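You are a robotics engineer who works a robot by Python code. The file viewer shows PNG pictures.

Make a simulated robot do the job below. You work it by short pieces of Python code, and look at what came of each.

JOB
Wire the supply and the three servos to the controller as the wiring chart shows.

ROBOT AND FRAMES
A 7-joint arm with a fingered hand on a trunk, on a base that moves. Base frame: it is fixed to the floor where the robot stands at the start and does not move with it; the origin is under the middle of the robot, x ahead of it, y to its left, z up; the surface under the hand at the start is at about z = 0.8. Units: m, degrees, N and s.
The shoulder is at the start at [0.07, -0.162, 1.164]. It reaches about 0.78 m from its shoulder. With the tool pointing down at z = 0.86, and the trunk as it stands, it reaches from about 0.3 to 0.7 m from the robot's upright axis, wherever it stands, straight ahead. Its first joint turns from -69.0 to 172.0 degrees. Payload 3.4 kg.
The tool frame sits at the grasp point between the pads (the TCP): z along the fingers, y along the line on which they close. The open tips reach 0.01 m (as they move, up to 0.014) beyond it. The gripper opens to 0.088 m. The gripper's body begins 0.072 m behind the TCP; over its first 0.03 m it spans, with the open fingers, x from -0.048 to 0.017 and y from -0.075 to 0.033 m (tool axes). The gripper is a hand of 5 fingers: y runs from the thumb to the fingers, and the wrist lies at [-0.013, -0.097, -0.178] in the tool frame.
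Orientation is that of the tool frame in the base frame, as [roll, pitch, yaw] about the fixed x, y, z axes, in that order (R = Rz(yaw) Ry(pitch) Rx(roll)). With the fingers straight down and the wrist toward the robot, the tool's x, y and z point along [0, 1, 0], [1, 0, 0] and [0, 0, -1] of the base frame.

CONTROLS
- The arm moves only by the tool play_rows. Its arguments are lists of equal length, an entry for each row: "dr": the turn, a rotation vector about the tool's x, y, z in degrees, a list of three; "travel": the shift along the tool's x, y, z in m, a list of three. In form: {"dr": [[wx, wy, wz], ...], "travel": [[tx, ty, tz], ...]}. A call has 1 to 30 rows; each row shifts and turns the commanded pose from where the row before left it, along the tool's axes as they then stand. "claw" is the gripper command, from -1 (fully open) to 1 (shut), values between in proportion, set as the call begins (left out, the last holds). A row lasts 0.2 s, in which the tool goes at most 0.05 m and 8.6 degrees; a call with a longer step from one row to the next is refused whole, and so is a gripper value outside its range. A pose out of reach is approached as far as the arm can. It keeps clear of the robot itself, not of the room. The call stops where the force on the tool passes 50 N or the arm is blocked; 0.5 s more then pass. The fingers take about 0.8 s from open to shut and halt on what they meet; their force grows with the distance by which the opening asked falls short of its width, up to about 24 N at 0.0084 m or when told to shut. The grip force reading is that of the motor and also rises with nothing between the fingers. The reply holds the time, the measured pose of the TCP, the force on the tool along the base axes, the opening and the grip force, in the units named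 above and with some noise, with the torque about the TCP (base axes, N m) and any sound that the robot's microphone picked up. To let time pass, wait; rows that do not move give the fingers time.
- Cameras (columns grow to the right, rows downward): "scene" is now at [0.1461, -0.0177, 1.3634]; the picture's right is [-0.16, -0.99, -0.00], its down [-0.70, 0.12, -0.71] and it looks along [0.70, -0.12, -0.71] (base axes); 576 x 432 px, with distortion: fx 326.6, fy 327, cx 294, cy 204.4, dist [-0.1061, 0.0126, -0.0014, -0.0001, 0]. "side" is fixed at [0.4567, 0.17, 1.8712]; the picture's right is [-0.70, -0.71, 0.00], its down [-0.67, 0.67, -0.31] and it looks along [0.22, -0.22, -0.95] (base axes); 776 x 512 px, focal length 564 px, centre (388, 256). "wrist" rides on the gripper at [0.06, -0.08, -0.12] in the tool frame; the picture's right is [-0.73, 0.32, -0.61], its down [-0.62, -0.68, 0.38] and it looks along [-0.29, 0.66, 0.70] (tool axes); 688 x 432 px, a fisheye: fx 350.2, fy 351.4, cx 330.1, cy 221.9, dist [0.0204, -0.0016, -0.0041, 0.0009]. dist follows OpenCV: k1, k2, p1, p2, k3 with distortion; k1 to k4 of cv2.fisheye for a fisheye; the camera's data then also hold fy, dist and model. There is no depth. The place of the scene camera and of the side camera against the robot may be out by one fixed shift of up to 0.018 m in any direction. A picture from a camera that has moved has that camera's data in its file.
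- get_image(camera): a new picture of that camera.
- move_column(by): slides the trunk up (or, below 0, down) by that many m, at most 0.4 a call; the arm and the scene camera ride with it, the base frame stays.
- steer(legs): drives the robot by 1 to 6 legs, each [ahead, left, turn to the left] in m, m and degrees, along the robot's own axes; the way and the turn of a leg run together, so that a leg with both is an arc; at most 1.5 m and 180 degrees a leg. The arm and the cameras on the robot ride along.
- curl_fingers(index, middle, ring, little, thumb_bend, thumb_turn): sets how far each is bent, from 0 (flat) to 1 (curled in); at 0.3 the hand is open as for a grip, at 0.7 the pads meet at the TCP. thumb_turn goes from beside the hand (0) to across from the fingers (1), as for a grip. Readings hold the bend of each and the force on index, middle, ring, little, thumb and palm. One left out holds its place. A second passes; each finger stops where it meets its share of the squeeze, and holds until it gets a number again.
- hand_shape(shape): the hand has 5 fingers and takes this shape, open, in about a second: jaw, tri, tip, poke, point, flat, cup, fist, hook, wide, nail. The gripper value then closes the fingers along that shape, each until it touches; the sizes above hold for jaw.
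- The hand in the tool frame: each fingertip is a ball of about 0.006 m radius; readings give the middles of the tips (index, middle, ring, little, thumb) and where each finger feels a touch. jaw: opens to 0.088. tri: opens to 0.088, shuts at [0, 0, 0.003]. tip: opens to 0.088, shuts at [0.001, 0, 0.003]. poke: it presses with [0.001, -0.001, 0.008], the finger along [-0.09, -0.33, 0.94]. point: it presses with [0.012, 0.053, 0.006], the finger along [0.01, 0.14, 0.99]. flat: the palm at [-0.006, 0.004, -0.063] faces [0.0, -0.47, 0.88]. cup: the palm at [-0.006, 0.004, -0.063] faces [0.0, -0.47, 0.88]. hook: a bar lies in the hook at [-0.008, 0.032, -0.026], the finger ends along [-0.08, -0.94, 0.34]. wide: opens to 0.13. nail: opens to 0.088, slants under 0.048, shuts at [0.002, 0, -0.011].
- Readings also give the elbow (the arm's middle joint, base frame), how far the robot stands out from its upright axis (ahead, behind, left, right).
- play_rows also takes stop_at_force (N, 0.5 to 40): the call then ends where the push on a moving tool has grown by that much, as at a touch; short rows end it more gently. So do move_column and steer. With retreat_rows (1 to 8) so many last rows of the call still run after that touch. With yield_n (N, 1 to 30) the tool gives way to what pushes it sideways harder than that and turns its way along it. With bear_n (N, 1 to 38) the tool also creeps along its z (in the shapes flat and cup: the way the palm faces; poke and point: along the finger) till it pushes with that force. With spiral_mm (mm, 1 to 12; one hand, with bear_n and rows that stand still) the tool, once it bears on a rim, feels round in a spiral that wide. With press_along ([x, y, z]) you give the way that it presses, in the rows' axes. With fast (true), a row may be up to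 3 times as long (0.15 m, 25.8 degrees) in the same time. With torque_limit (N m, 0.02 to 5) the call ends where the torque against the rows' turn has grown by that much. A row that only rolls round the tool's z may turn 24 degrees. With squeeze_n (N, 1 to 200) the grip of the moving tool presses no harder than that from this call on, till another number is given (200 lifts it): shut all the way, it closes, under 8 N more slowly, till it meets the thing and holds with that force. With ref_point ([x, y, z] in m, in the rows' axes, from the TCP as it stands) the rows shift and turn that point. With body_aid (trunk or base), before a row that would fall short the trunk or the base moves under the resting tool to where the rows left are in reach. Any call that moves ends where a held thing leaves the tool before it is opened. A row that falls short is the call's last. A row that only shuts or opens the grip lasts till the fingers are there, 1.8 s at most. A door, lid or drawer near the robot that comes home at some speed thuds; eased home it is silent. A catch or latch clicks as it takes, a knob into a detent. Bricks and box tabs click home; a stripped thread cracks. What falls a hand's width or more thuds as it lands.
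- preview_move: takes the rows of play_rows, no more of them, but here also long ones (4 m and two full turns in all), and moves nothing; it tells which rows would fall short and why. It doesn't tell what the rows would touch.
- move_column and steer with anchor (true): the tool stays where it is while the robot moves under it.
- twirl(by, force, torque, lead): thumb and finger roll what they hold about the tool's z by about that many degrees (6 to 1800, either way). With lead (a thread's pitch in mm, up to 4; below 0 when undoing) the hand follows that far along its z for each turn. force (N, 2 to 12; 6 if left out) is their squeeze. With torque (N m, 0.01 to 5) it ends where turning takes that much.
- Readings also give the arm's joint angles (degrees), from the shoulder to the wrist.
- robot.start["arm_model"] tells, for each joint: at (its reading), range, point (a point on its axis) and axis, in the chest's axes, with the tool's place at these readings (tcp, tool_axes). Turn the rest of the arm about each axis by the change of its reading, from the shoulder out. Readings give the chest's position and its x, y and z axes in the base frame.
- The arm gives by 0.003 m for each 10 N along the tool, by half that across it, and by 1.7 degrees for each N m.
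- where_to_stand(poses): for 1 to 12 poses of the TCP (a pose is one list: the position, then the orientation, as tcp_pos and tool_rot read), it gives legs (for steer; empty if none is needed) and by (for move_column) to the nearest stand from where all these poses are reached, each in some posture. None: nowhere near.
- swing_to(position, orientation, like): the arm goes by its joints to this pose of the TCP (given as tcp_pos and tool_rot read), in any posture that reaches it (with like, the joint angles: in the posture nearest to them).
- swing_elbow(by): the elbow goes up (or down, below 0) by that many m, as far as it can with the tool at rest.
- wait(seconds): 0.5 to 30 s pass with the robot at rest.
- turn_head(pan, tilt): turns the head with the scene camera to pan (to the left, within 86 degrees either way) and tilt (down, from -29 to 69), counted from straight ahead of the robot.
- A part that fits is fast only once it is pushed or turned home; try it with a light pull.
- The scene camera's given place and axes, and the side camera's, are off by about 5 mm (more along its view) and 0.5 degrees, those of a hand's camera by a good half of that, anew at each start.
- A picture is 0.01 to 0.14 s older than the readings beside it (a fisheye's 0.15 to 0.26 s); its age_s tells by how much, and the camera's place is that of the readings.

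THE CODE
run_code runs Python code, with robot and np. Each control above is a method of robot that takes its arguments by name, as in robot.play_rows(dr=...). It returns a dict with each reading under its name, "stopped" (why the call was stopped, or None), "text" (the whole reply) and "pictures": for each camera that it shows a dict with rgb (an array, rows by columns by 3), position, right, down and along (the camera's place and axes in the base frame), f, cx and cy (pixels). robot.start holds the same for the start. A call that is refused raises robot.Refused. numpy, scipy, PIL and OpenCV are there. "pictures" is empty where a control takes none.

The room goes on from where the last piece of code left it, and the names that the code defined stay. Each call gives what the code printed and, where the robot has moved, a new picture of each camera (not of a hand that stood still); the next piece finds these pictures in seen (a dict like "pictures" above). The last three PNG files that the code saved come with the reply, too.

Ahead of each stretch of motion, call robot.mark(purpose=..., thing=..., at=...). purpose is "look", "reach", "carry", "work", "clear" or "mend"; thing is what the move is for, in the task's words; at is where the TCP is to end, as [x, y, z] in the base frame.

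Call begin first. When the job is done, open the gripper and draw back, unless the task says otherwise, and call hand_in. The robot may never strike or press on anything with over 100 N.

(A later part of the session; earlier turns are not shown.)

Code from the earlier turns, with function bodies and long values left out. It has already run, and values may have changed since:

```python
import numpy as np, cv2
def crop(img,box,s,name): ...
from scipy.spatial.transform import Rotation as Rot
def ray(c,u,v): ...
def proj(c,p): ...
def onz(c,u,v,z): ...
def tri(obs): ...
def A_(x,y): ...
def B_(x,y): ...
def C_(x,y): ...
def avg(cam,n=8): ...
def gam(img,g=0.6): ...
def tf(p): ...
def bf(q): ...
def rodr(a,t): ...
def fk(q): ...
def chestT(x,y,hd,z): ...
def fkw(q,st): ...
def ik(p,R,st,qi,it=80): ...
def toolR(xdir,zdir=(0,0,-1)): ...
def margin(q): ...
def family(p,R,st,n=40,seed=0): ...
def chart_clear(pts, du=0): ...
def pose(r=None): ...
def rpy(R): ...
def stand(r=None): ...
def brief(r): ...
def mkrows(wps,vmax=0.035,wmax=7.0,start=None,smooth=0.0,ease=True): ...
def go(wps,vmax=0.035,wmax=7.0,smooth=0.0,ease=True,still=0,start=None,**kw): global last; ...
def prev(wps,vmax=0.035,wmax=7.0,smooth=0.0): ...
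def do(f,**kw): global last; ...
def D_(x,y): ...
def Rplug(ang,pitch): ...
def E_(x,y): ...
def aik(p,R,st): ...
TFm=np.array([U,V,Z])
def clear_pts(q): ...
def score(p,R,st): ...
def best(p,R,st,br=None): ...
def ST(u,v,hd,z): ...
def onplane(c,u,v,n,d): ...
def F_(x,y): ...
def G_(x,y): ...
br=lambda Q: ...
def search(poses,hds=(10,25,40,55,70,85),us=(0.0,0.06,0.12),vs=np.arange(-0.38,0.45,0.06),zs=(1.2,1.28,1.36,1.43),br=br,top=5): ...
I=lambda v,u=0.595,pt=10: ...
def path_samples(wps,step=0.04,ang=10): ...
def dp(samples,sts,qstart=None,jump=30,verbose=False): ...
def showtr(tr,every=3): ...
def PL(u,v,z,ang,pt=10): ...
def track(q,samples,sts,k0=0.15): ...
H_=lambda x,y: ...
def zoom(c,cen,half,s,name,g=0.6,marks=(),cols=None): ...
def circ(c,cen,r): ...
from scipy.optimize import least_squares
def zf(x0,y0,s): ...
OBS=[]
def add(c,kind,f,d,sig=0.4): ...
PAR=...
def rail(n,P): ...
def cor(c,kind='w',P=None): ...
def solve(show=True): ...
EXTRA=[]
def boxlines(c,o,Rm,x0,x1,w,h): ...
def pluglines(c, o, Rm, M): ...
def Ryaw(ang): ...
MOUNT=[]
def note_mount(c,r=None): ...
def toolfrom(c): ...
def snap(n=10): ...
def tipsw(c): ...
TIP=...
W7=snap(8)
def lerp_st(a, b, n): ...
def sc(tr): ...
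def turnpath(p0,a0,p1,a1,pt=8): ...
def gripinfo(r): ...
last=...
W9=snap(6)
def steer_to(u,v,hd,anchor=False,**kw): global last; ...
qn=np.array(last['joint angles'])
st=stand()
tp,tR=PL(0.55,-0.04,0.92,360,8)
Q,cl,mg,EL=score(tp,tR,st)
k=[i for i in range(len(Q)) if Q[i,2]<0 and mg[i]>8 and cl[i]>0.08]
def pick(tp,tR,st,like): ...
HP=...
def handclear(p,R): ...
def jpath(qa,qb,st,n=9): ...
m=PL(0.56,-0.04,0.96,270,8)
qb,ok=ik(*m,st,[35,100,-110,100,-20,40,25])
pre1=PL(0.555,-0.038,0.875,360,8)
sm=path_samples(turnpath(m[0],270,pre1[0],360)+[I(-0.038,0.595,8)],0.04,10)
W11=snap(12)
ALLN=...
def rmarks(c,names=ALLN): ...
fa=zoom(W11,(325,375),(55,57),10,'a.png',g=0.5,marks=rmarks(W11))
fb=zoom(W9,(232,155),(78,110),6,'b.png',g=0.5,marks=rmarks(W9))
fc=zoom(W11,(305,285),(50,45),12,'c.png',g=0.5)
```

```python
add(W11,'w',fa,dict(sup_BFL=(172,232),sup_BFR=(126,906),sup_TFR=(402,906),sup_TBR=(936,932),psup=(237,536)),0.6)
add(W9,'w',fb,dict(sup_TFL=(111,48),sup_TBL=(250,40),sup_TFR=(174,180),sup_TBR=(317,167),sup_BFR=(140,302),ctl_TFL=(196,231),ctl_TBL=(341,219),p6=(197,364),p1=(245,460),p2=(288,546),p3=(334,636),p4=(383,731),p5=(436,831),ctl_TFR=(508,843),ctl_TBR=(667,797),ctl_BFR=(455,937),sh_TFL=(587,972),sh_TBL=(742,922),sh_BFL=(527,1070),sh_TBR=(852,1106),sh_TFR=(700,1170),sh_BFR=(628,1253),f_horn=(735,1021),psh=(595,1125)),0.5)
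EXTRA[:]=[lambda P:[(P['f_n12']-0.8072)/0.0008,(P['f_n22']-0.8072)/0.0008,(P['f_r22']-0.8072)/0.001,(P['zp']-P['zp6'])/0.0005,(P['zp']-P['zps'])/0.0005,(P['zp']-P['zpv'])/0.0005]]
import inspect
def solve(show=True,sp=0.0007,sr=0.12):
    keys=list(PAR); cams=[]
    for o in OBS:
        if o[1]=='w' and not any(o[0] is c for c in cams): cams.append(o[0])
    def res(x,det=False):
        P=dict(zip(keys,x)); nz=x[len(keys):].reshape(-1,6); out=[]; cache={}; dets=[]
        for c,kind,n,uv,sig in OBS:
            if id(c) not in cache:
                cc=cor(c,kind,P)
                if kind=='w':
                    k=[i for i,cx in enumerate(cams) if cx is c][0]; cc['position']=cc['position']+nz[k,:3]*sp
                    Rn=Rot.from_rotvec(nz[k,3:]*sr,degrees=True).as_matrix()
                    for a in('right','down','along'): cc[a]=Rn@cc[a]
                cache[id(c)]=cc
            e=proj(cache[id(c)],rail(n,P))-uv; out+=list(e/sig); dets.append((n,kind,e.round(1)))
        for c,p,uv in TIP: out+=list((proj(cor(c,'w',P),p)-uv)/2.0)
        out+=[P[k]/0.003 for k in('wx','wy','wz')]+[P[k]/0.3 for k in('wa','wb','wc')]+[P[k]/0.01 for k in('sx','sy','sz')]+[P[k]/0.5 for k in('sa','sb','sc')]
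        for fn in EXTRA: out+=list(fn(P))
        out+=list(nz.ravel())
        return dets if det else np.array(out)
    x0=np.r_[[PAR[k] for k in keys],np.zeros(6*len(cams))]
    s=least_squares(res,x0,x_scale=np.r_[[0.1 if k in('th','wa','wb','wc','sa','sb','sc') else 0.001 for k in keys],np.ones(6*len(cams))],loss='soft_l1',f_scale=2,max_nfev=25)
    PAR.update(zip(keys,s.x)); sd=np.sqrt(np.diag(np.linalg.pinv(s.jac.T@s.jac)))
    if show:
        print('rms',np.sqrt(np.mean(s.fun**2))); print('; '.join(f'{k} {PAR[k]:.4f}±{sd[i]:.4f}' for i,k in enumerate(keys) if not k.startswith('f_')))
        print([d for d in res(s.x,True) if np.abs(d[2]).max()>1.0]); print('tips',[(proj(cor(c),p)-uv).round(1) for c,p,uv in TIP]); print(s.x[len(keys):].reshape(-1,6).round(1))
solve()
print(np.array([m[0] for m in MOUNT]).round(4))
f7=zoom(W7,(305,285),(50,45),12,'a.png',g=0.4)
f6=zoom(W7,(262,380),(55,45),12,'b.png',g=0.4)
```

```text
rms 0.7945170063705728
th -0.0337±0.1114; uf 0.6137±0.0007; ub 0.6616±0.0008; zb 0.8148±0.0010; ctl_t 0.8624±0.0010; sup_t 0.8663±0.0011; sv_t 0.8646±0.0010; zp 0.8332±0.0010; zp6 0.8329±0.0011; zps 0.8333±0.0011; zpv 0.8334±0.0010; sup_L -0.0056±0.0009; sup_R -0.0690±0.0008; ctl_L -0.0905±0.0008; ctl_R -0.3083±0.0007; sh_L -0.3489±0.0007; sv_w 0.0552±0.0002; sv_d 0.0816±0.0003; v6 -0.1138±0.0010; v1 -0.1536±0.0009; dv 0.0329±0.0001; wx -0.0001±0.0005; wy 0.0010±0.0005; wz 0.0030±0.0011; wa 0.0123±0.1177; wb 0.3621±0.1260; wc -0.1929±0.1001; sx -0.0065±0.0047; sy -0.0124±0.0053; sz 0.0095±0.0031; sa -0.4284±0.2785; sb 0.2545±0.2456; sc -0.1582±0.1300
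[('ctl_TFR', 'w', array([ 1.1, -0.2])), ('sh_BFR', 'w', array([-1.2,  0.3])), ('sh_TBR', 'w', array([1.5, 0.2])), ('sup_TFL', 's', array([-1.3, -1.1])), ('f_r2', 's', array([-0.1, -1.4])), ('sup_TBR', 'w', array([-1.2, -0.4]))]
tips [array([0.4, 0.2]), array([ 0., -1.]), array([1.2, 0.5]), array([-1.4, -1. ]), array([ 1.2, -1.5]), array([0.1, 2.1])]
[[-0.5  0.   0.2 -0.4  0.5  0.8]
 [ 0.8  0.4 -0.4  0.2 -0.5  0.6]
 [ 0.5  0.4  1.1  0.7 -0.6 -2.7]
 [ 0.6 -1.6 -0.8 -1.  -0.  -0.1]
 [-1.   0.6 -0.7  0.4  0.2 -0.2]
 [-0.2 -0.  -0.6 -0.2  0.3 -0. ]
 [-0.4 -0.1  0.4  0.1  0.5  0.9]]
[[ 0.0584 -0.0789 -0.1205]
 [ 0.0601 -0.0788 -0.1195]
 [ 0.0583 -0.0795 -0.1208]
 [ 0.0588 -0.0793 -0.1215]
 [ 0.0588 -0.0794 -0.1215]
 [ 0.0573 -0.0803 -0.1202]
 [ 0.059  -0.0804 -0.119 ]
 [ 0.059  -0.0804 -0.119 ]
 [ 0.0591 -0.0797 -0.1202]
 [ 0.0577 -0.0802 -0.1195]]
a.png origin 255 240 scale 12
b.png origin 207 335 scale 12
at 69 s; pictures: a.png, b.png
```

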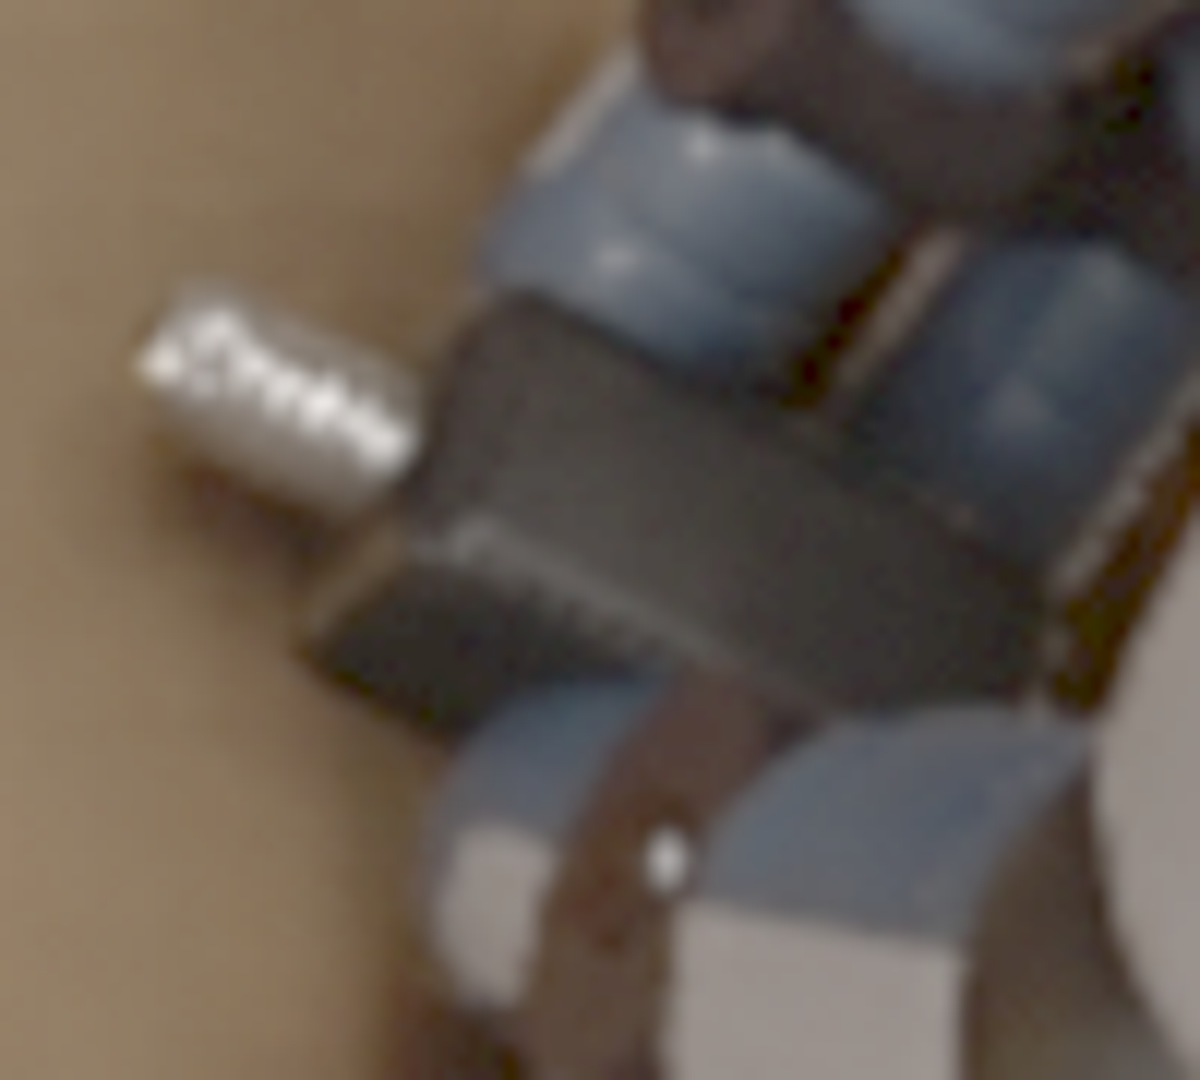

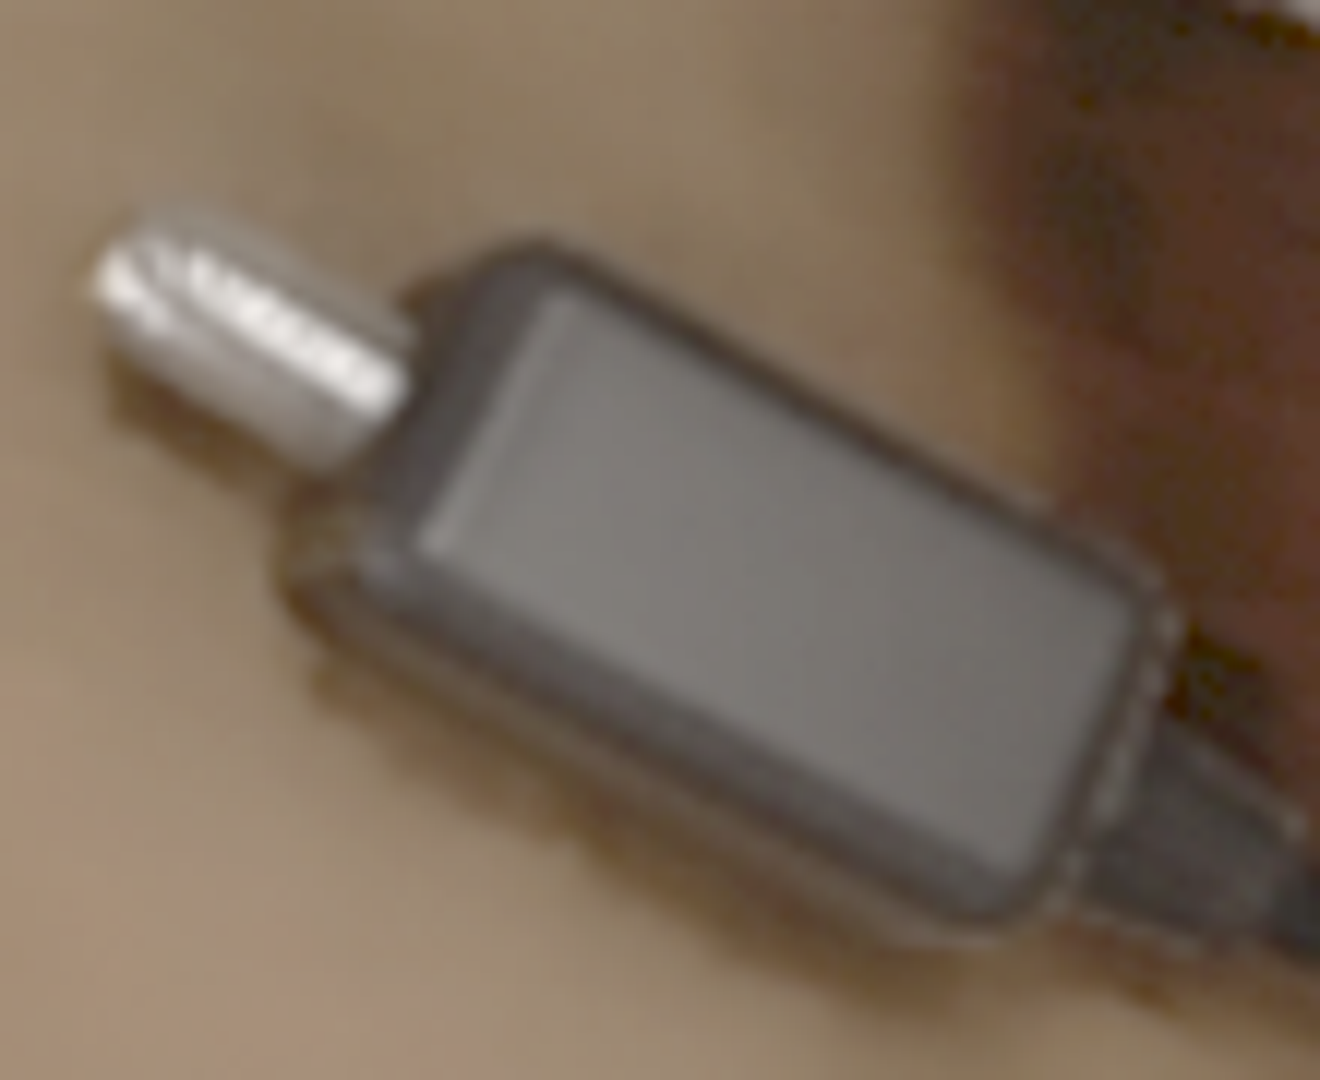

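```python
ZT=0.8012
def sd_rbox(q,cen,half,r):
    d=np.abs(q-cen)-(np.array(half)-r); return np.linalg.norm(np.maximum(d,0),axis=-1)+np.minimum(d.max(-1),0)-r
def sd_part(q,M,part):
    if part=='b': return sd_rbox(q,[-M['L']/2,0,0],[M['L']/2,M['w']/2,M['h']/2],M['r'])
    if M.get('round'):
        r=0.001; a=np.hypot(q[...,1],q[...,2])-(M['nw']/2-r); b=np.abs(q[...,0]-(M['nl']-0.004)/2)-((M['nl']+0.004)/2-r)
        return np.hypot(np.maximum(a,0),np.maximum(b,0))+np.minimum(np.maximum(a,b),0)-r
    return sd_rbox(q,[(M['nl']-0.004)/2,0,0],[(M['nl']+0.004)/2,M['nw']/2,M['nh']/2],M.get('nr',0.0006))
def sil_res(rays,o,Rm,M,part):
    org,D=rays; ol=Rm.T@(org-o); Dl=D@Rm; t0=-(Dl@ol); ts=t0[:,None]+np.linspace(-0.03,0.03,241)[None]
    return sd_part(ol+Dl[:,None]*ts[...,None],M,part).min(1)
def mkrays(c,f,pts):
    rr=[ray(c,*f(*p)) for p in pts]; return rr[0][0],np.array([r[1] for r in rr])
def camtool(c):
    # the camera in the tool frame (mean mount), corrected
    t=np.mean([m[0] for m in MOUNT],0); Rm=Rot.concatenate([m[1] for m in MOUNT]).mean().as_matrix()
    d=dict(c); d['position']=t; d['right'],d['down'],d['along']=Rm.T; return cor(d)
c7=cor(W7)
A2=(mkrays(c7,f6,[(535,238),(650,292),(800,372),(1000,480),(1130,548),(1185,625),(1130,770),(1075,890),(990,945),(880,932),(650,810),(400,680),(300,620),(275,565),(300,485),(420,295),(470,262)]),mkrays(c7,f6,[(190,200),(300,255),(400,312),(110,335),(220,410),(315,468),(88,280),(130,218)]))
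A1=(mkrays(c7,f7,[(300,635),(345,692),(430,742),(330,560),(440,345),(500,292),(600,325),(760,410),(950,510),(1040,580),(1040,680)]),mkrays(c7,f7,[(215,278),(320,325),(410,372),(165,430),(260,480),(335,512),(135,365),(165,300)]))
def resd(x):
    M=dict(L=x[0],w=x[1],h=x[2],r=x[3],nl=x[4],nw=x[5],round=True); out=[]
    for A,(u,v,a) in ((A1,x[6:9]),(A2,x[9:12])):
        o=bf([u,v,ZT+M['h']/2]); Rm=Ryaw(a*1000)
        out+=list(sil_res(A[0],o,Rm,M,'b'))+list(sil_res(A[1],o,Rm,M,'n'))
    return np.array(out)*1000
s=least_squares(resd,[.023,.012,.011,.002,.0095,.005,.415,-.461,.1205,.373,-.484,.1205],diff_step=None,x_scale=0.001); print(s.x.round(5),np.sqrt(np.mean(s.fun**2)))
BLK=dict(L=s.x[0],w=s.x[1],h=s.x[2],r=s.x[3],nl=s.x[4],nw=s.x[5],nh=s.x[5],round=True,rl=0.01)
p,R=toolfrom(W7); o=bf([s.x[6],s.x[7],ZT+BLK['h']/2]); Rm=Ryaw(s.x[8]*1000)
RP0=np.diag([1.,-1,-1])
print('in tool at grasp: front centre',R.T@(o-p),'axis',R.T@Rm[:,0],'grip centre',R.T@(o-0.0135*Rm[:,0]-p))
def fit_inhand(c,f,body,nose,M,yc,x0=(0.013,0,0.004,0,-8,0),gx=0.0135,sy=0.0005,zc=None,pri=(3,6,6),show=True):
    ct=camtool(c); B=mkrays(ct,f,body); N=mkrays(ct,f,nose)
    def un(x): return x[:3]/1000,Rot.from_euler('xyz',x[3:],degrees=True).as_matrix()@RP0
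    def res(x):
        o,Rm=un(x); g=o-gx*Rm[:,0]
        out=list(sil_res(B,o,Rm,M,'b')/0.0002)+list(sil_res(N,o,Rm,M,'n')/0.0002)+[(g[1]-yc)/sy]+list((x[3:]-np.array(x0[3:]))/np.array(pri))
        if zc is not None: out.append((g[2]-zc)/0.0007)
        return np.array(out)
    s=least_squares(res,np.r_[np.array(x0[:3])*1000,x0[3:]]+1e-3,diff_step=None,jac='3-point',loss='soft_l1',f_scale=2)
    o,Rm=un(s.x); sd=np.sqrt(np.diag(np.linalg.pinv(s.jac.T@s.jac)))
    if show: print('in hand (mm, deg roll/pitch/yaw)',s.x.round(2),'±',sd.round(2),'rms',np.sqrt(np.mean(s.fun**2)).round(2),'tip',(o+M['nl']*Rm[:,0]).round(4),'grip',(o-gx*Rm[:,0]).round(4))
    return o,Rm
oh,Rh=fit_inhand(W11,fc,[(350,540),(322,610),(345,665),(400,705),(455,738),(462,362),(500,322),(640,345),(740,398),(830,440),(960,520),(1040,585),(1078,635),(1058,695)],[(262,280),(350,328),(440,382),(205,378),(280,440),(360,497),(186,318),(215,288)],BLK,-0.0015)
zoom(W11,(305,285),(50,45),12,'c.png',g=0.5,marks=pluglines(camtool(W11),oh,Rh,BLK))
```

```text
[ 0.0255  0.0135  0.0122  0.0024  0.0096  0.0055  0.4136 -0.4626  0.1253
  0.3745 -0.4844  0.12  ] 0.18554117608943632
in tool at grasp: front centre [ 0.0117 -0.0026  0.0058] axis [ 0.9864 -0.082   0.1422] grip centre [-0.0016 -0.0015  0.0039]
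in hand (mm, deg roll/pitch/yaw) [10.31 -0.68  7.29  2.51 -9.82 -0.27] ± [0.3  0.63 1.03 2.85 2.79 1.84] rms 1.52 tip [ 0.0198 -0.0007  0.0089] grip [-0.003  -0.0006  0.005 ]
c.png origin 255 240 scale 12
at 69 s; pictures: c.png
```

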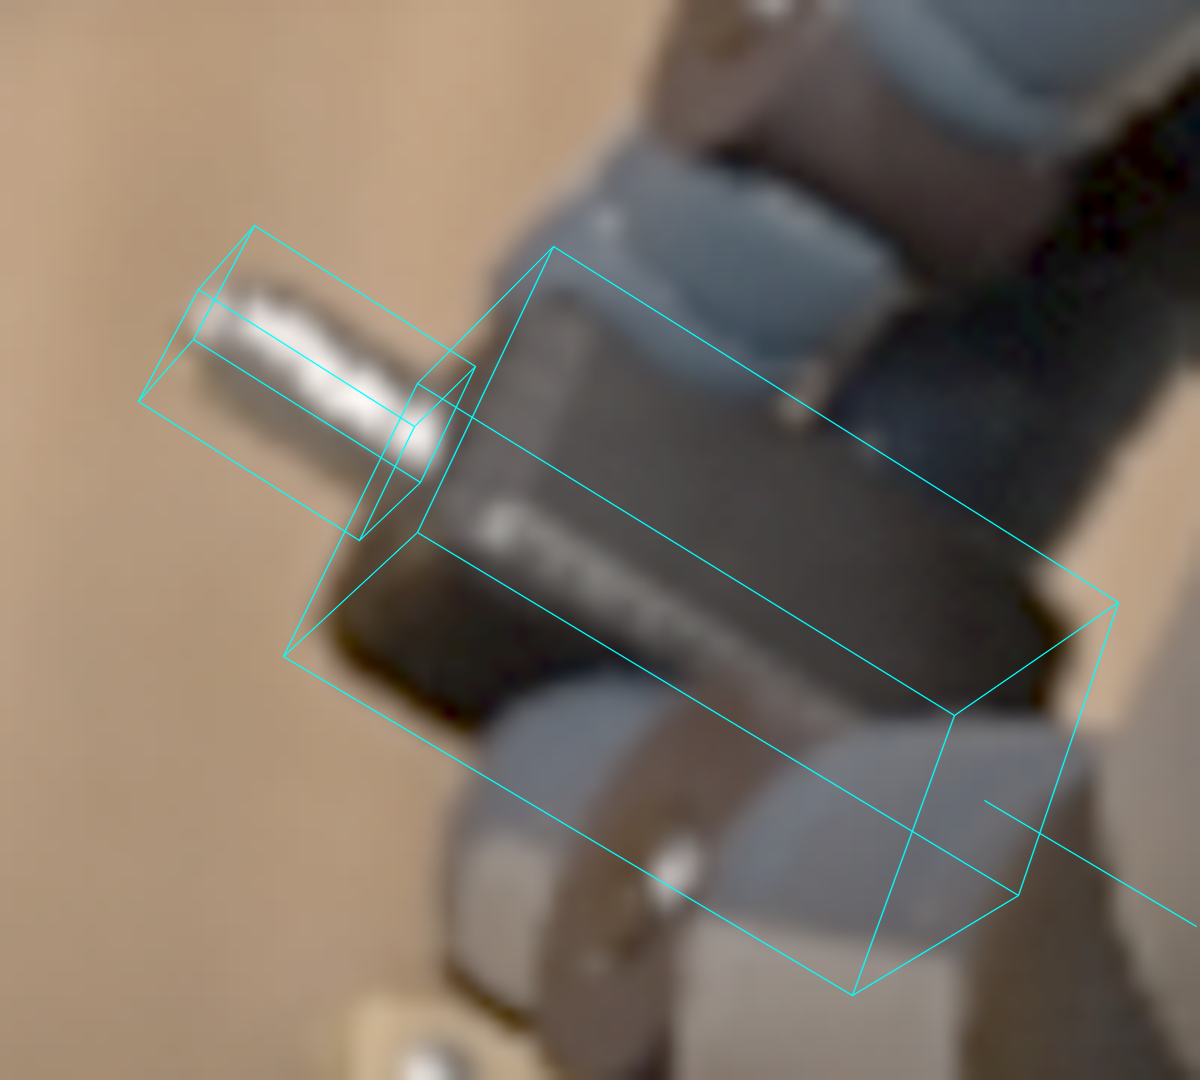

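```python
tp,tR=PL(0.553,-0.038,0.875,0,9)
qb,ok=ik(tp,tR,st,[36,78,-112,104,62,-64,-148]); print(ok,qb.round(0)); jpath(qn,qb,st)
if ok and margin(qb)>10:
    do('swing_to',position=tp.tolist(),orientation=rpy(tR),like=qb.tolist()); gripinfo(last)
    W12=snap(10); crop(gam(W12['rgb'],0.6),(0,0,688,432),2,'a.png')
```

```text
True [  38.   79. -110.  106.   61.  -65. -145.]
      [ 0.553 -0.025  0.989] x [-0.93  0.34  0.13] z [-0.12  0.04 -0.99] cl 0.154 hand (0.038, 0.113) elb [ 0.44 -0.28  1.34]
      [ 0.562 -0.043  0.983] x [-1.   -0.07 -0.03] z [ 0.04 -0.17 -0.99] cl 0.178 hand (0.056, 0.11) elb [ 0.47 -0.26  1.37]
      [ 0.575 -0.056  0.977] x [-0.87 -0.49 -0.06] z [ 0.22 -0.27 -0.94] cl 0.193 hand (0.082, 0.099) elb [ 0.51 -0.23  1.38]
      [ 0.587 -0.063  0.971] x [-0.57 -0.82  0.01] z [ 0.38 -0.27 -0.89] cl 0.197 hand (0.095, 0.089) elb [ 0.53 -0.19  1.39]
      [ 0.596 -0.063  0.961] x [-0.16 -0.98  0.14] z [ 0.47 -0.2  -0.86] cl 0.19 hand (0.103, 0.077) elb [ 0.56 -0.15  1.38]
      [ 0.599 -0.058  0.946] x [ 0.26 -0.93  0.25] z [ 0.49 -0.1  -0.87] cl 0.174 hand (0.108, 0.063) elb [ 0.58 -0.12  1.37]
      [ 0.594 -0.05   0.926] x [ 0.63 -0.71  0.31] z [ 0.43 -0.01 -0.91] cl 0.149 hand (0.104, 0.046) elb [ 0.59 -0.08  1.35]
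      [ 0.579 -0.043  0.902] x [ 0.89 -0.37  0.27] z [ 0.31  0.02 -0.95] cl 0.121 hand (0.092, 0.031) elb [ 0.59 -0.05  1.32]
      [ 0.553 -0.038  0.875] x [0.99 0.   0.16] z [ 0.16  0.   -0.99] cl 0.095 hand (0.066, 0.035) elb [ 0.59 -0.03  1.28]
Traceback (most recent call last):
  File "code47", line 5, in <module>
    do('swing_to',position=tp.tolist(),orientation=rpy(tR),like=qb.tolist()); gripinfo(last)
    ~~^^^^^^^^^^^^^^^^^^^^^^^^^^^^^^^^^^^^^^^^^^^^^^^^^^^^^^^^^^^^^^^^^^^^^^
  File "code6", line 48, in do
    last=getattr(robot,f)(**kw); brief(last); return last
Refused: it found no way there; nothing moved
at 69 s; pictures: scene, wrist, side
```

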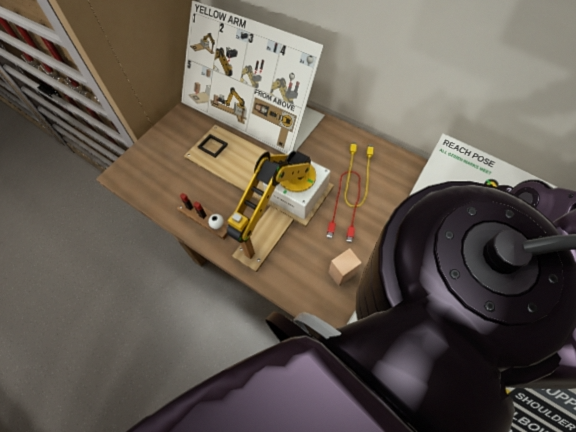

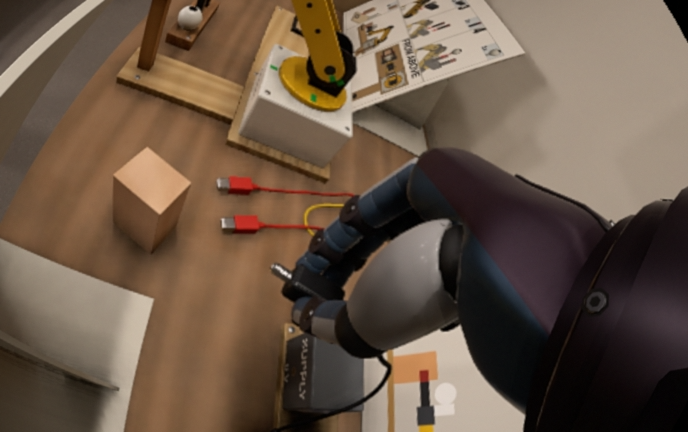

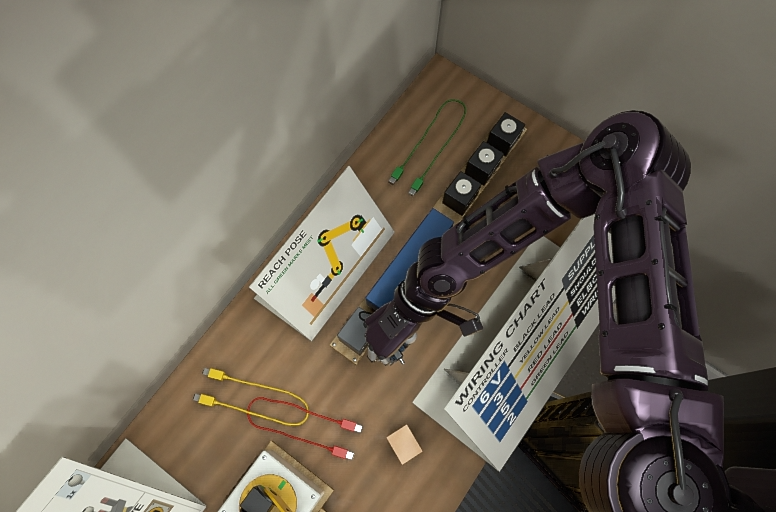

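```python
p,R=pose()
w1=turnpath(p,160,bf([0.565,-0.04,0.945]),270)[1:]
showtr(track(qn,path_samples([pose()]+w1+turnpath(w1[-1][0],270,tp,360,9)[1:],0.04,8),st),3)
r=prev(w1+turnpath(w1[-1][0],270,tp,360,9)[1:],wmax=8)
go(w1,wmax=8); gripinfo(last)
```

```text
0 [  89.  142. -136.  116.  109.  -17.  -45.] 0.154 5 [ 0.44 -0.28  1.34]
    3 [  98.  142. -133.  107.  116.  -41.  -70.] 0.175 5 [ 0.44 -0.27  1.31]
    6 [ 103.  135. -134.   99.  119.  -56.  -88.] 0.191 12 [ 0.47 -0.25  1.29]
    9 [ 106.  128. -138.   93.  118.  -67. -103.] 0.205 9 [ 0.5  -0.22  1.29]
    12 [ 108.  120. -144.   90.  115.  -73. -117.] 0.196 3 [ 0.53 -0.19  1.29]
    15 [  95.  104. -147.   90.  121.  -66. -134.] 0.194 -99 [ 0.57 -0.13  1.33]
    18 [  83.   93. -146.   93.  117.  -60. -143.] 0.201 1 [ 0.59 -0.08  1.33]
    21 [  75.   86. -142.   97.  102.  -57. -145.] 0.174 5 [ 0.59 -0.04  1.33]
    24 [  67.   81. -139.  102.   84.  -57. -144.] 0.135 8 [ 0.59 -0.02  1.31]
    27 [  60.   76. -137.  106.   64.  -59. -142.] 0.095 10 [ 0.59 -0.    1.29]
27 every row is in reach
fingertips at the last pose, as now bent (base frame): [[0.561, 0.051, 0.871], [0.548, 0.047, 0.871], [0.523, 0.056, 0.925], [0.513, 0.056, 0.928], [0.551, 0.07, 0.872]]
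t 73.1 stop None tcp(uvz) [ 0.566  -0.0381  0.9442] x [-0.     -0.9907  0.1357] z [-0.0017 -0.1357 -0.9907]
  F(uvz) [-0.2 -0.1  0.2] T [-0.01 -0.03  0.  ] w 0.0087 ff 9.5 [4.4, 3.8, 0.0, 0.0, 8.0, 0.0] q [91.2, 101.8, -147.5, 89.2, 124.7, -62.6, -136.3] elb [ 0.5733 -0.1173  1.3349] chest [ 0.116  -0.0418  1.3613]
  > touch: [[0.0072, 0.0062, 0.0034], [-0.0079, 0.005, 0.0035], -, -, [-0.0004, -0.008, 0.0017]]
  > joints allow a turn about the tool's z of: [150.0, -110.0]
73.1 idx [6.8 7.  4. ] mid [-7.5  9.5  3.2] th [  0.  -13.1   1.7] yaw -9.9 [4.4, 3.8, 0.0, 0.0, 8.0, 0.0] [0.68, 0.68, 1.0, 1.0, 0.63, 1.0]
at 73 s; pictures: scene, wrist, side
```

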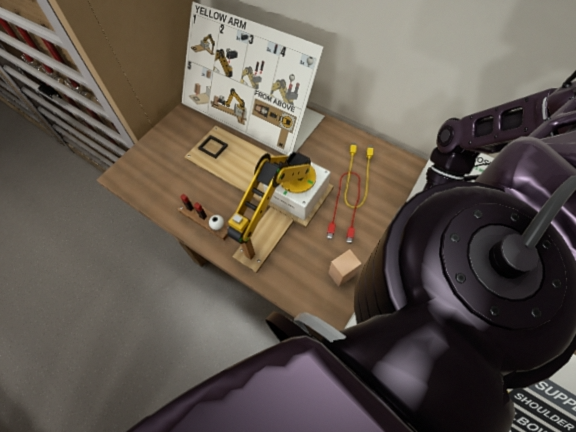

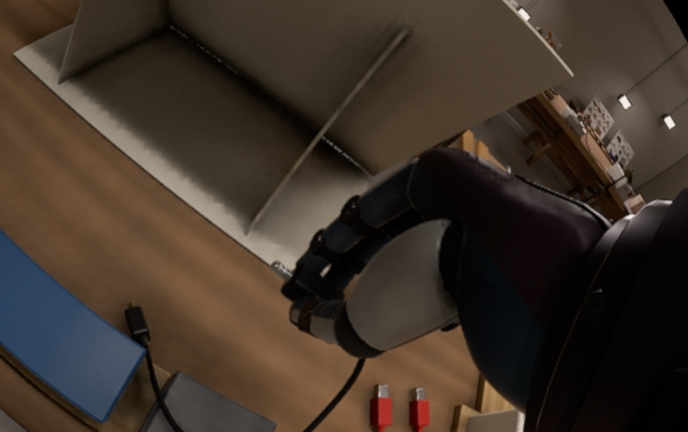

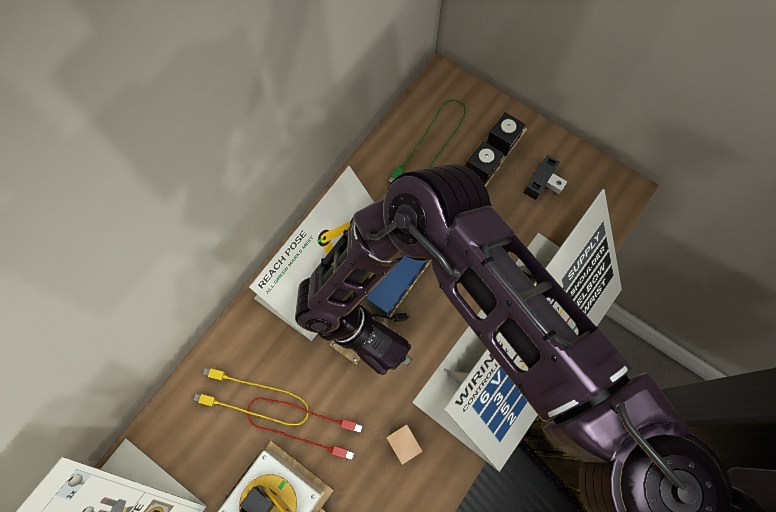

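```python
W12=snap(8); print('second plug',tf(onz(cor(W12),131,305,0.807)),tf(onz(cor(W12),143,342,0.807)))
p,R=pose()
go(turnpath(p,270,tp,360,9)[1:],wmax=8); gripinfo(last)
W13=snap(10); crop(gam(W13['rgb'],0.6),(0,0,688,432),2,'a.png')
```

```text
second plug [ 0.5841 -0.1174  0.807 ] [ 0.6017 -0.0954  0.807 ]
t 76.2 stop None tcp(uvz) [ 0.5518 -0.0396  0.8741] x [ 0.988  -0.0034  0.1547] z [ 0.1547 -0.004  -0.988 ]
  F(uvz) [ 1.1 -0.1 -0.6] T [-0.03 -0.    0.01] w 0.0094 ff 8.4 [4.3, 4.2, 0.1, 0.0, 8.6, 0.0] q [48.4, 77.3, -123.6, 105.7, 62.2, -61.6, -143.4] elb [ 0.5867 -0.0115  1.2916] chest [ 0.1157 -0.0416  1.3617]
  > touch: [[0.0069, 0.0048, 0.0029], [-0.0079, 0.0045, 0.0031], -, -, [-0.0011, -0.0095, 0.0018]]
  > joints allow a turn about the tool's z of: [90.0, -60.0]
76.2 idx [7.1 6.5 2.6] mid [-7.5  9.5  3.2] th [ -1.  -12.2   2.4] yaw -11.6 [4.3, 4.2, 0.1, 0.0, 8.6, 0.0] [0.69, 0.67, 1.0, 1.0, 0.63, 1.0]
at 76 s; pictures: scene, wrist, side, a.png
```

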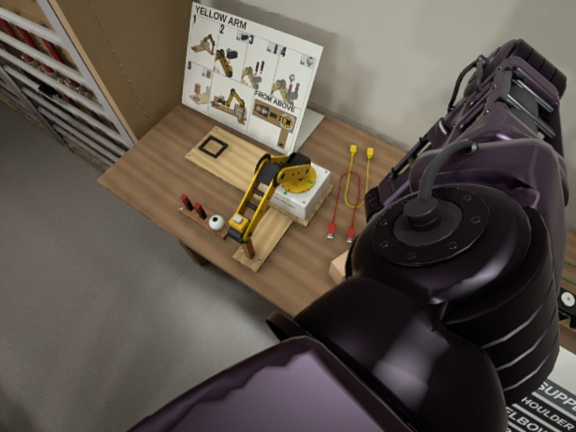

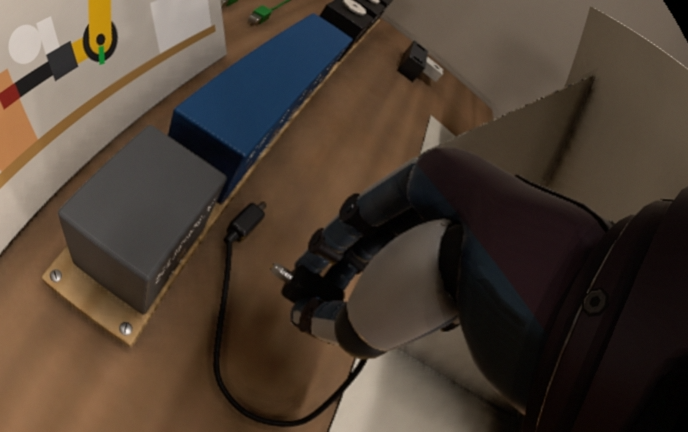

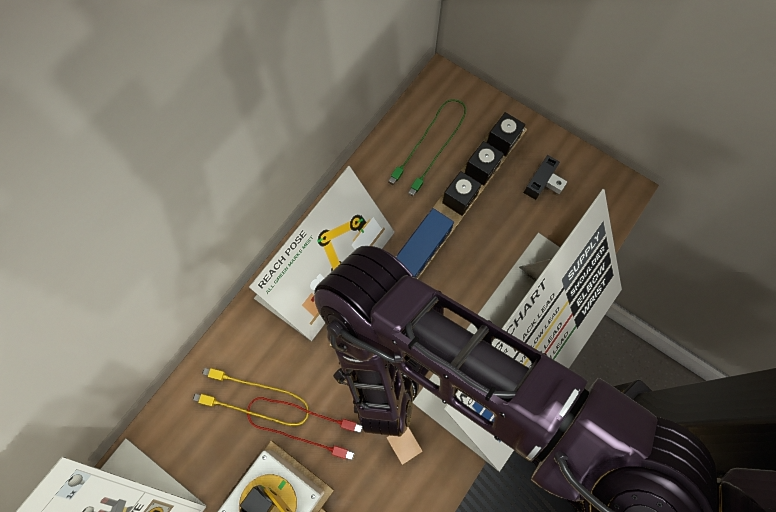

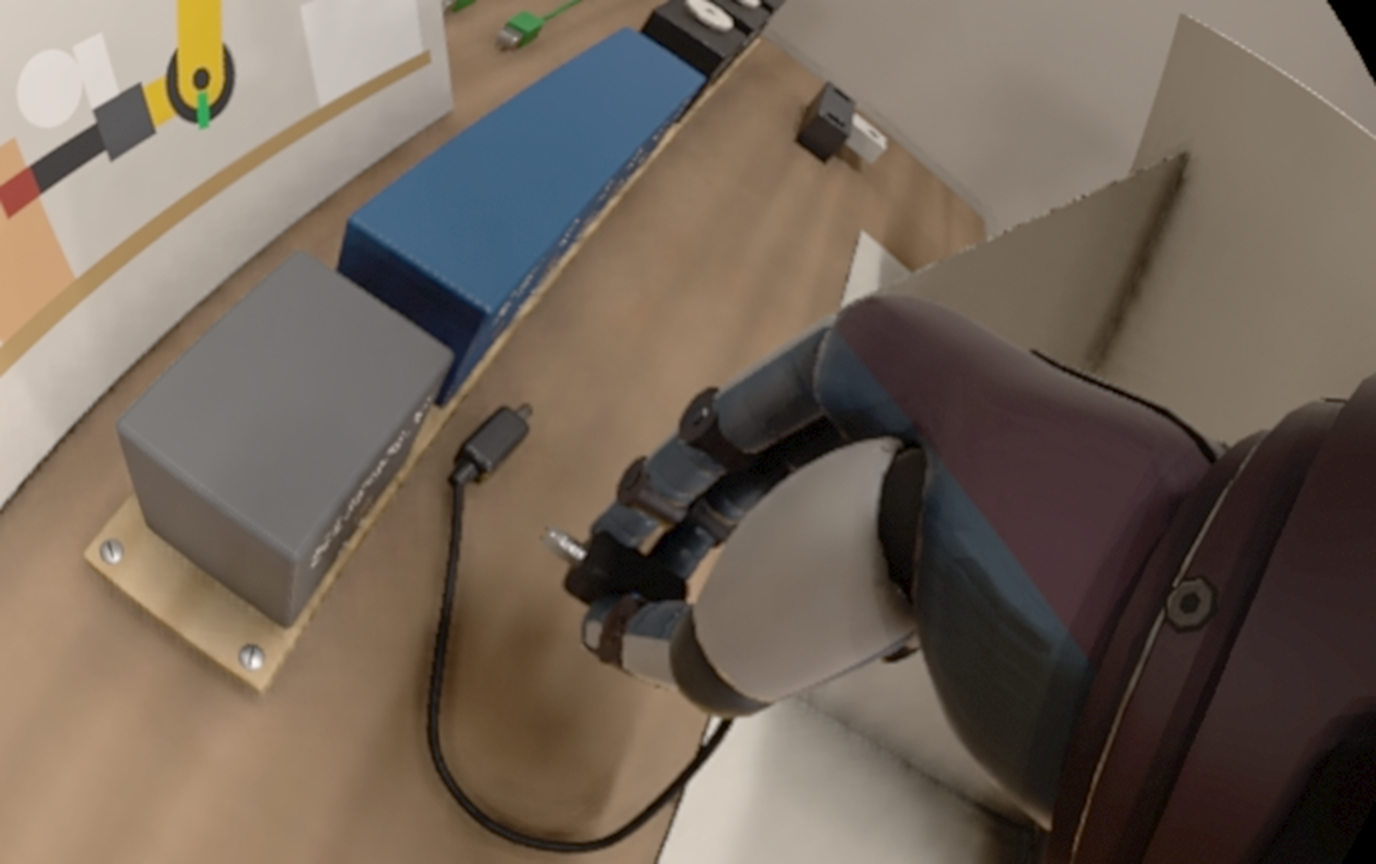

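```python
fa=zoom(W13,(150,215),(105,115),6,'a.png',g=0.5,marks=rmarks(W13))
fc=zoom(W13,(305,285),(50,45),12,'c.png',g=0.45,marks=pluglines(camtool(W13),oh,Rh,BLK))
print('second plug',tf(onz(cor(W13),264,203,0.807)),tf(onz(cor(W13),229,241,0.807)))
```

```text
a.png origin 45 100 scale 6
c.png origin 255 240 scale 12
second plug [ 0.5926 -0.1152  0.807 ] [ 0.5978 -0.0742  0.807 ]
at 76 s; pictures: a.png, c.png
```

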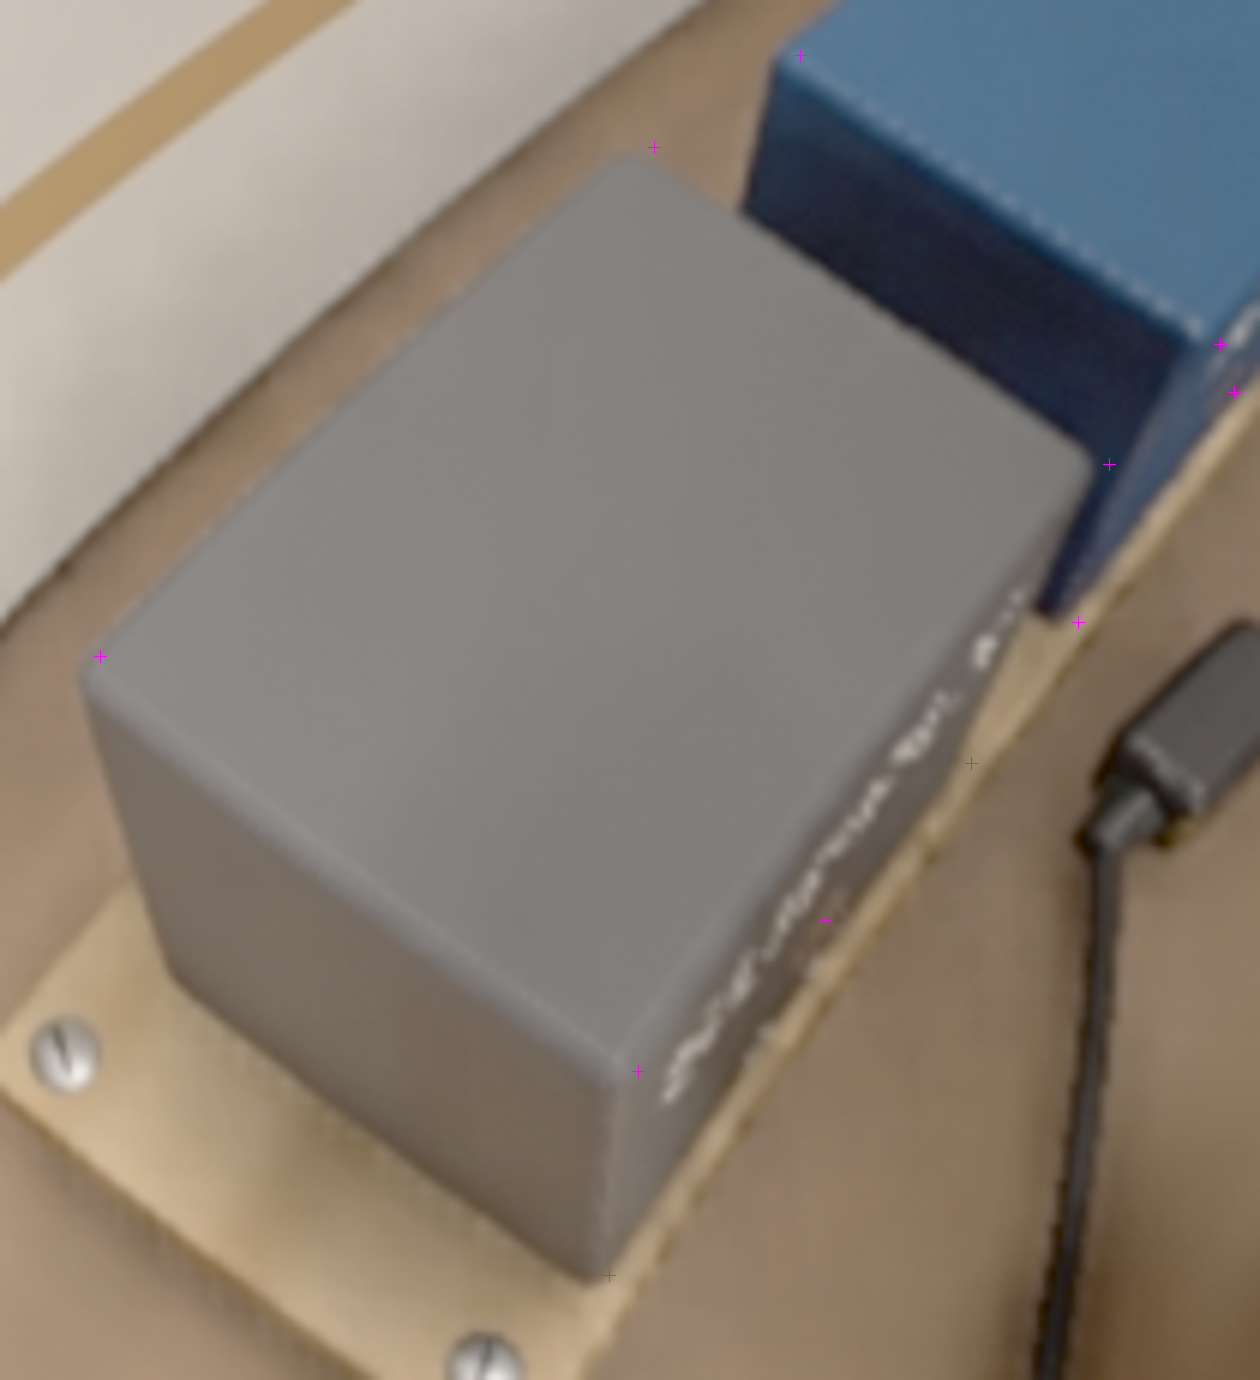

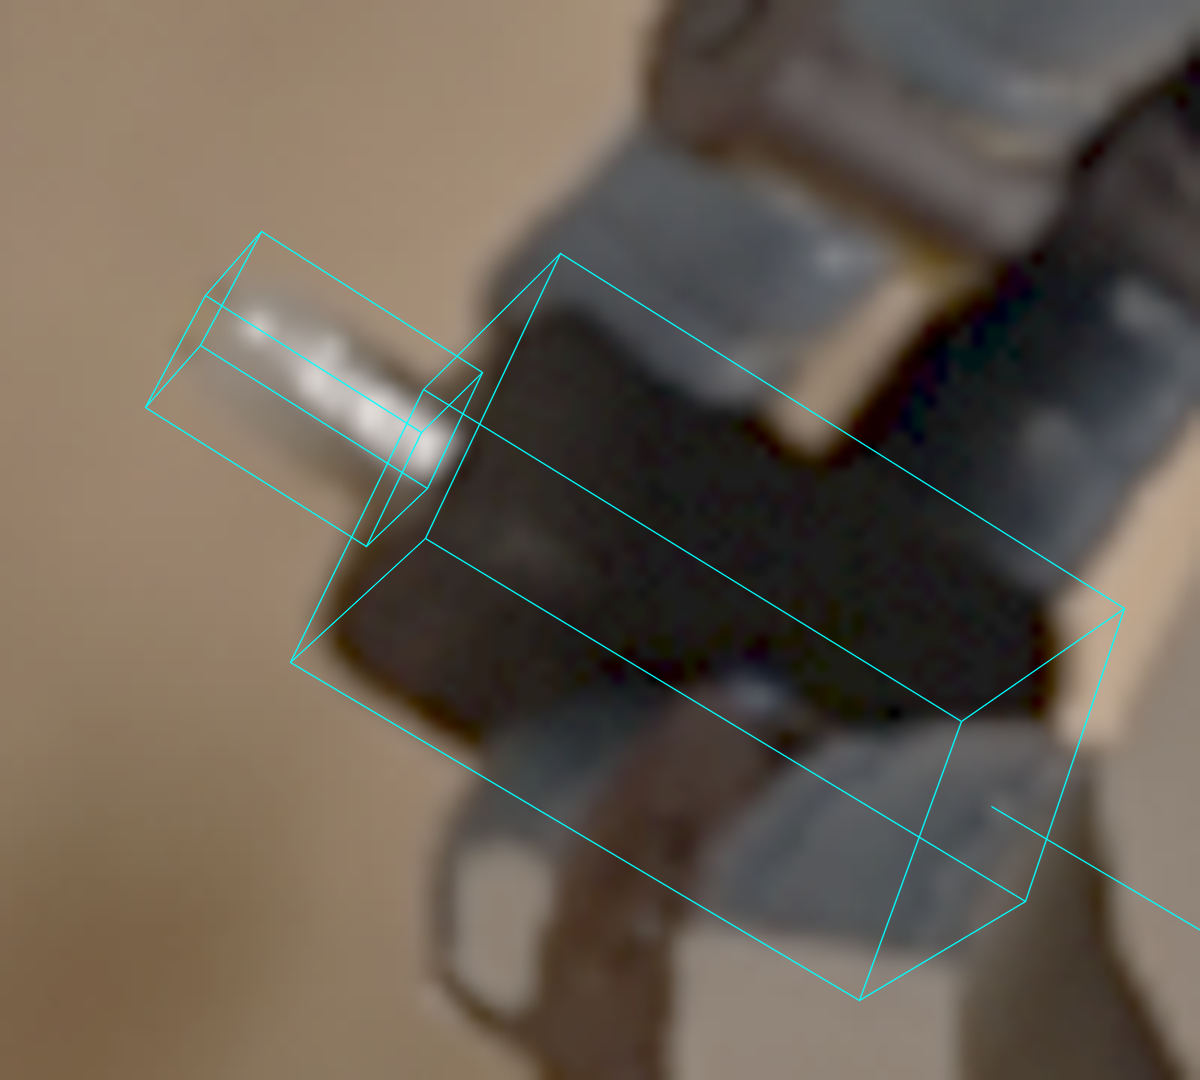

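```python
def snap(n=10):
    c=avg('wrist',n); c['rd']=last; return c
def locate(c,f,d,sp=0.0015,sr=0.15,sig=0.6,show=True):
    cc=cor(c)
    def mk(x):
        e=dict(cc); e['position']=cc['position']+x[:3]*sp; Rn=Rot.from_rotvec(x[3:]*sr,degrees=True).as_matrix()
        for a in('right','down','along'): e[a]=Rn@cc[a]
        return e
    def res(x):
        e=mk(x); return np.r_[np.concatenate([(proj(e,rail(n,PAR))-f(*xy))/sig for n,xy in d.items()]),x]
    s=least_squares(res,np.zeros(6),loss='soft_l1',f_scale=2); e=mk(s.x)
    if show: print('camera shift uvz mm',tf(s.x[:3]*sp*1000).round(2),'turn',(s.x[3:]*sr).round(2),'res px',(s.fun[:-6]*sig).round(1))
    ct=camtool(c); M=np.c_[e['right'],e['down'],e['along']]; Mt=np.c_[ct['right'],ct['down'],ct['along']]; R=M@Mt.T
    return e,e['position']-R@ct['position'],R
d13=dict(sup_TBL=(78,668),sup_TBR=(634,142),sup_TFR=(1098,462),sup_TFL=(620,1075),sup_BFL=(598,1290),sup_BBL=(172,975),ctl_TBL=(778,55),ctl_TFL=(1203,345),ctl_BFL=(1058,622))
add(W13,'w',fa,d13,0.6); add(W13,'w',zf(0,0,2),dict(ctl_TBR=(628,27),ctl_TFR=(706,78)),0.8)
solve()
oh,Rh=fit_inhand(W13,fc,[(350,555),(325,622),(350,675),(410,715),(470,750),(468,365),(560,305),(650,360),(810,458),(1040,598),(1062,640),(1058,700)],[(265,290),(350,335),(440,390),(205,385),(280,448),(355,503),(195,340),(225,298)],BLK,-0.0018)
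e,pt_,Rt_=locate(W13,fa,d13)
tip=pt_+Rt_@(oh+BLK['nl']*Rh[:,0]); print('tip',tf(tip),'port',tf(rail('psup',PAR)),'axis',tf(Rt_@Rh[:,0]),'tcp vision',tf(pt_),'reading',tf(pose()[0]))
```

```text
rms 0.8152879143868177
th 0.0276±0.0982; uf 0.6140±0.0005; ub 0.6619±0.0006; zb 0.8143±0.0009; ctl_t 0.8621±0.0009; sup_t 0.8665±0.0009; sv_t 0.8642±0.0009; zp 0.8328±0.0009; zp6 0.8326±0.0010; zps 0.8329±0.0010; zpv 0.8330±0.0009; sup_L -0.0051±0.0007; sup_R -0.0687±0.0006; ctl_L -0.0901±0.0006; ctl_R -0.3080±0.0006; sh_L -0.3485±0.0005; sv_w 0.0552±0.0002; sv_d 0.0816±0.0003; v6 -0.1134±0.0008; v1 -0.1533±0.0007; dv 0.0329±0.0001; wx 0.0000±0.0005; wy 0.0008±0.0005; wz 0.0034±0.0010; wa -0.0135±0.1038; wb 0.3438±0.1066; wc -0.1500±0.0930; sx -0.0071±0.0045; sy -0.0132±0.0053; sz 0.0096±0.0030; sa -0.4847±0.2797; sb 0.2639±0.2412; sc -0.2157±0.1195
[('ctl_TFR', 'w', array([ 1.1, -0.2])), ('sh_BFR', 'w', array([-1.1,  0.3])), ('sh_TBR', 'w', array([1.5, 0.1])), ('sup_TFL', 's', array([-1.3, -1.1])), ('f_r2', 's', array([-0.1, -1.3]))]
tips [array([0.4, 0.4]), array([ 0. , -0.7]), array([1.1, 1.1]), array([-1.4, -0.7]), array([ 1.3, -1.3]), array([0. , 2.6])]
[[-0.5  0.3  0.3 -0.1  0.5  1.3]
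 [ 0.8  0.6 -0.2  0.4 -0.5  1.1]
 [ 0.6  0.4  1.2  0.7 -0.6 -2.4]
 [ 0.6 -1.4 -0.8 -1.  -0.   0.2]
 [-1.   0.8 -0.7  0.3  0.2  0.1]
 [-0.1  0.  -0.4 -0.2  0.2  0.1]
 [-0.4 -0.2  0.5  0.1  0.4  1.3]
 [-0.  -0.6 -0.5  0.1 -0.3 -3.5]]
in hand (mm, deg roll/pitch/yaw) [10.02 -0.61  7.39  0.73 -3.95 -2.49] ± [0.38 0.78 1.31 2.39 2.58 1.57] rms 1.54 tip [ 0.0196 -0.001   0.008 ] grip [-0.0034 -0.      0.0065]
camera shift uvz mm [-0.23 -0.48 -0.52] turn [-0.01 -0.07 -0.35] res px [-0.1 -0.4  0.2  0.5 -0.5 -0.1  0.1  1.  -0.3 -0.6 -0.5 -0.9  0.3  0.3
  0.1 -0.1  0.9  0.5]
tip [ 0.5741 -0.0394  0.869 ] port [ 0.6139 -0.0369  0.8329] axis [0.9955 0.0347 0.0881] tcp vision [ 0.5534 -0.0402  0.8738] reading [ 0.5518 -0.0396  0.8741]
at 76 s; pictures: none, as the robot has not moved
```

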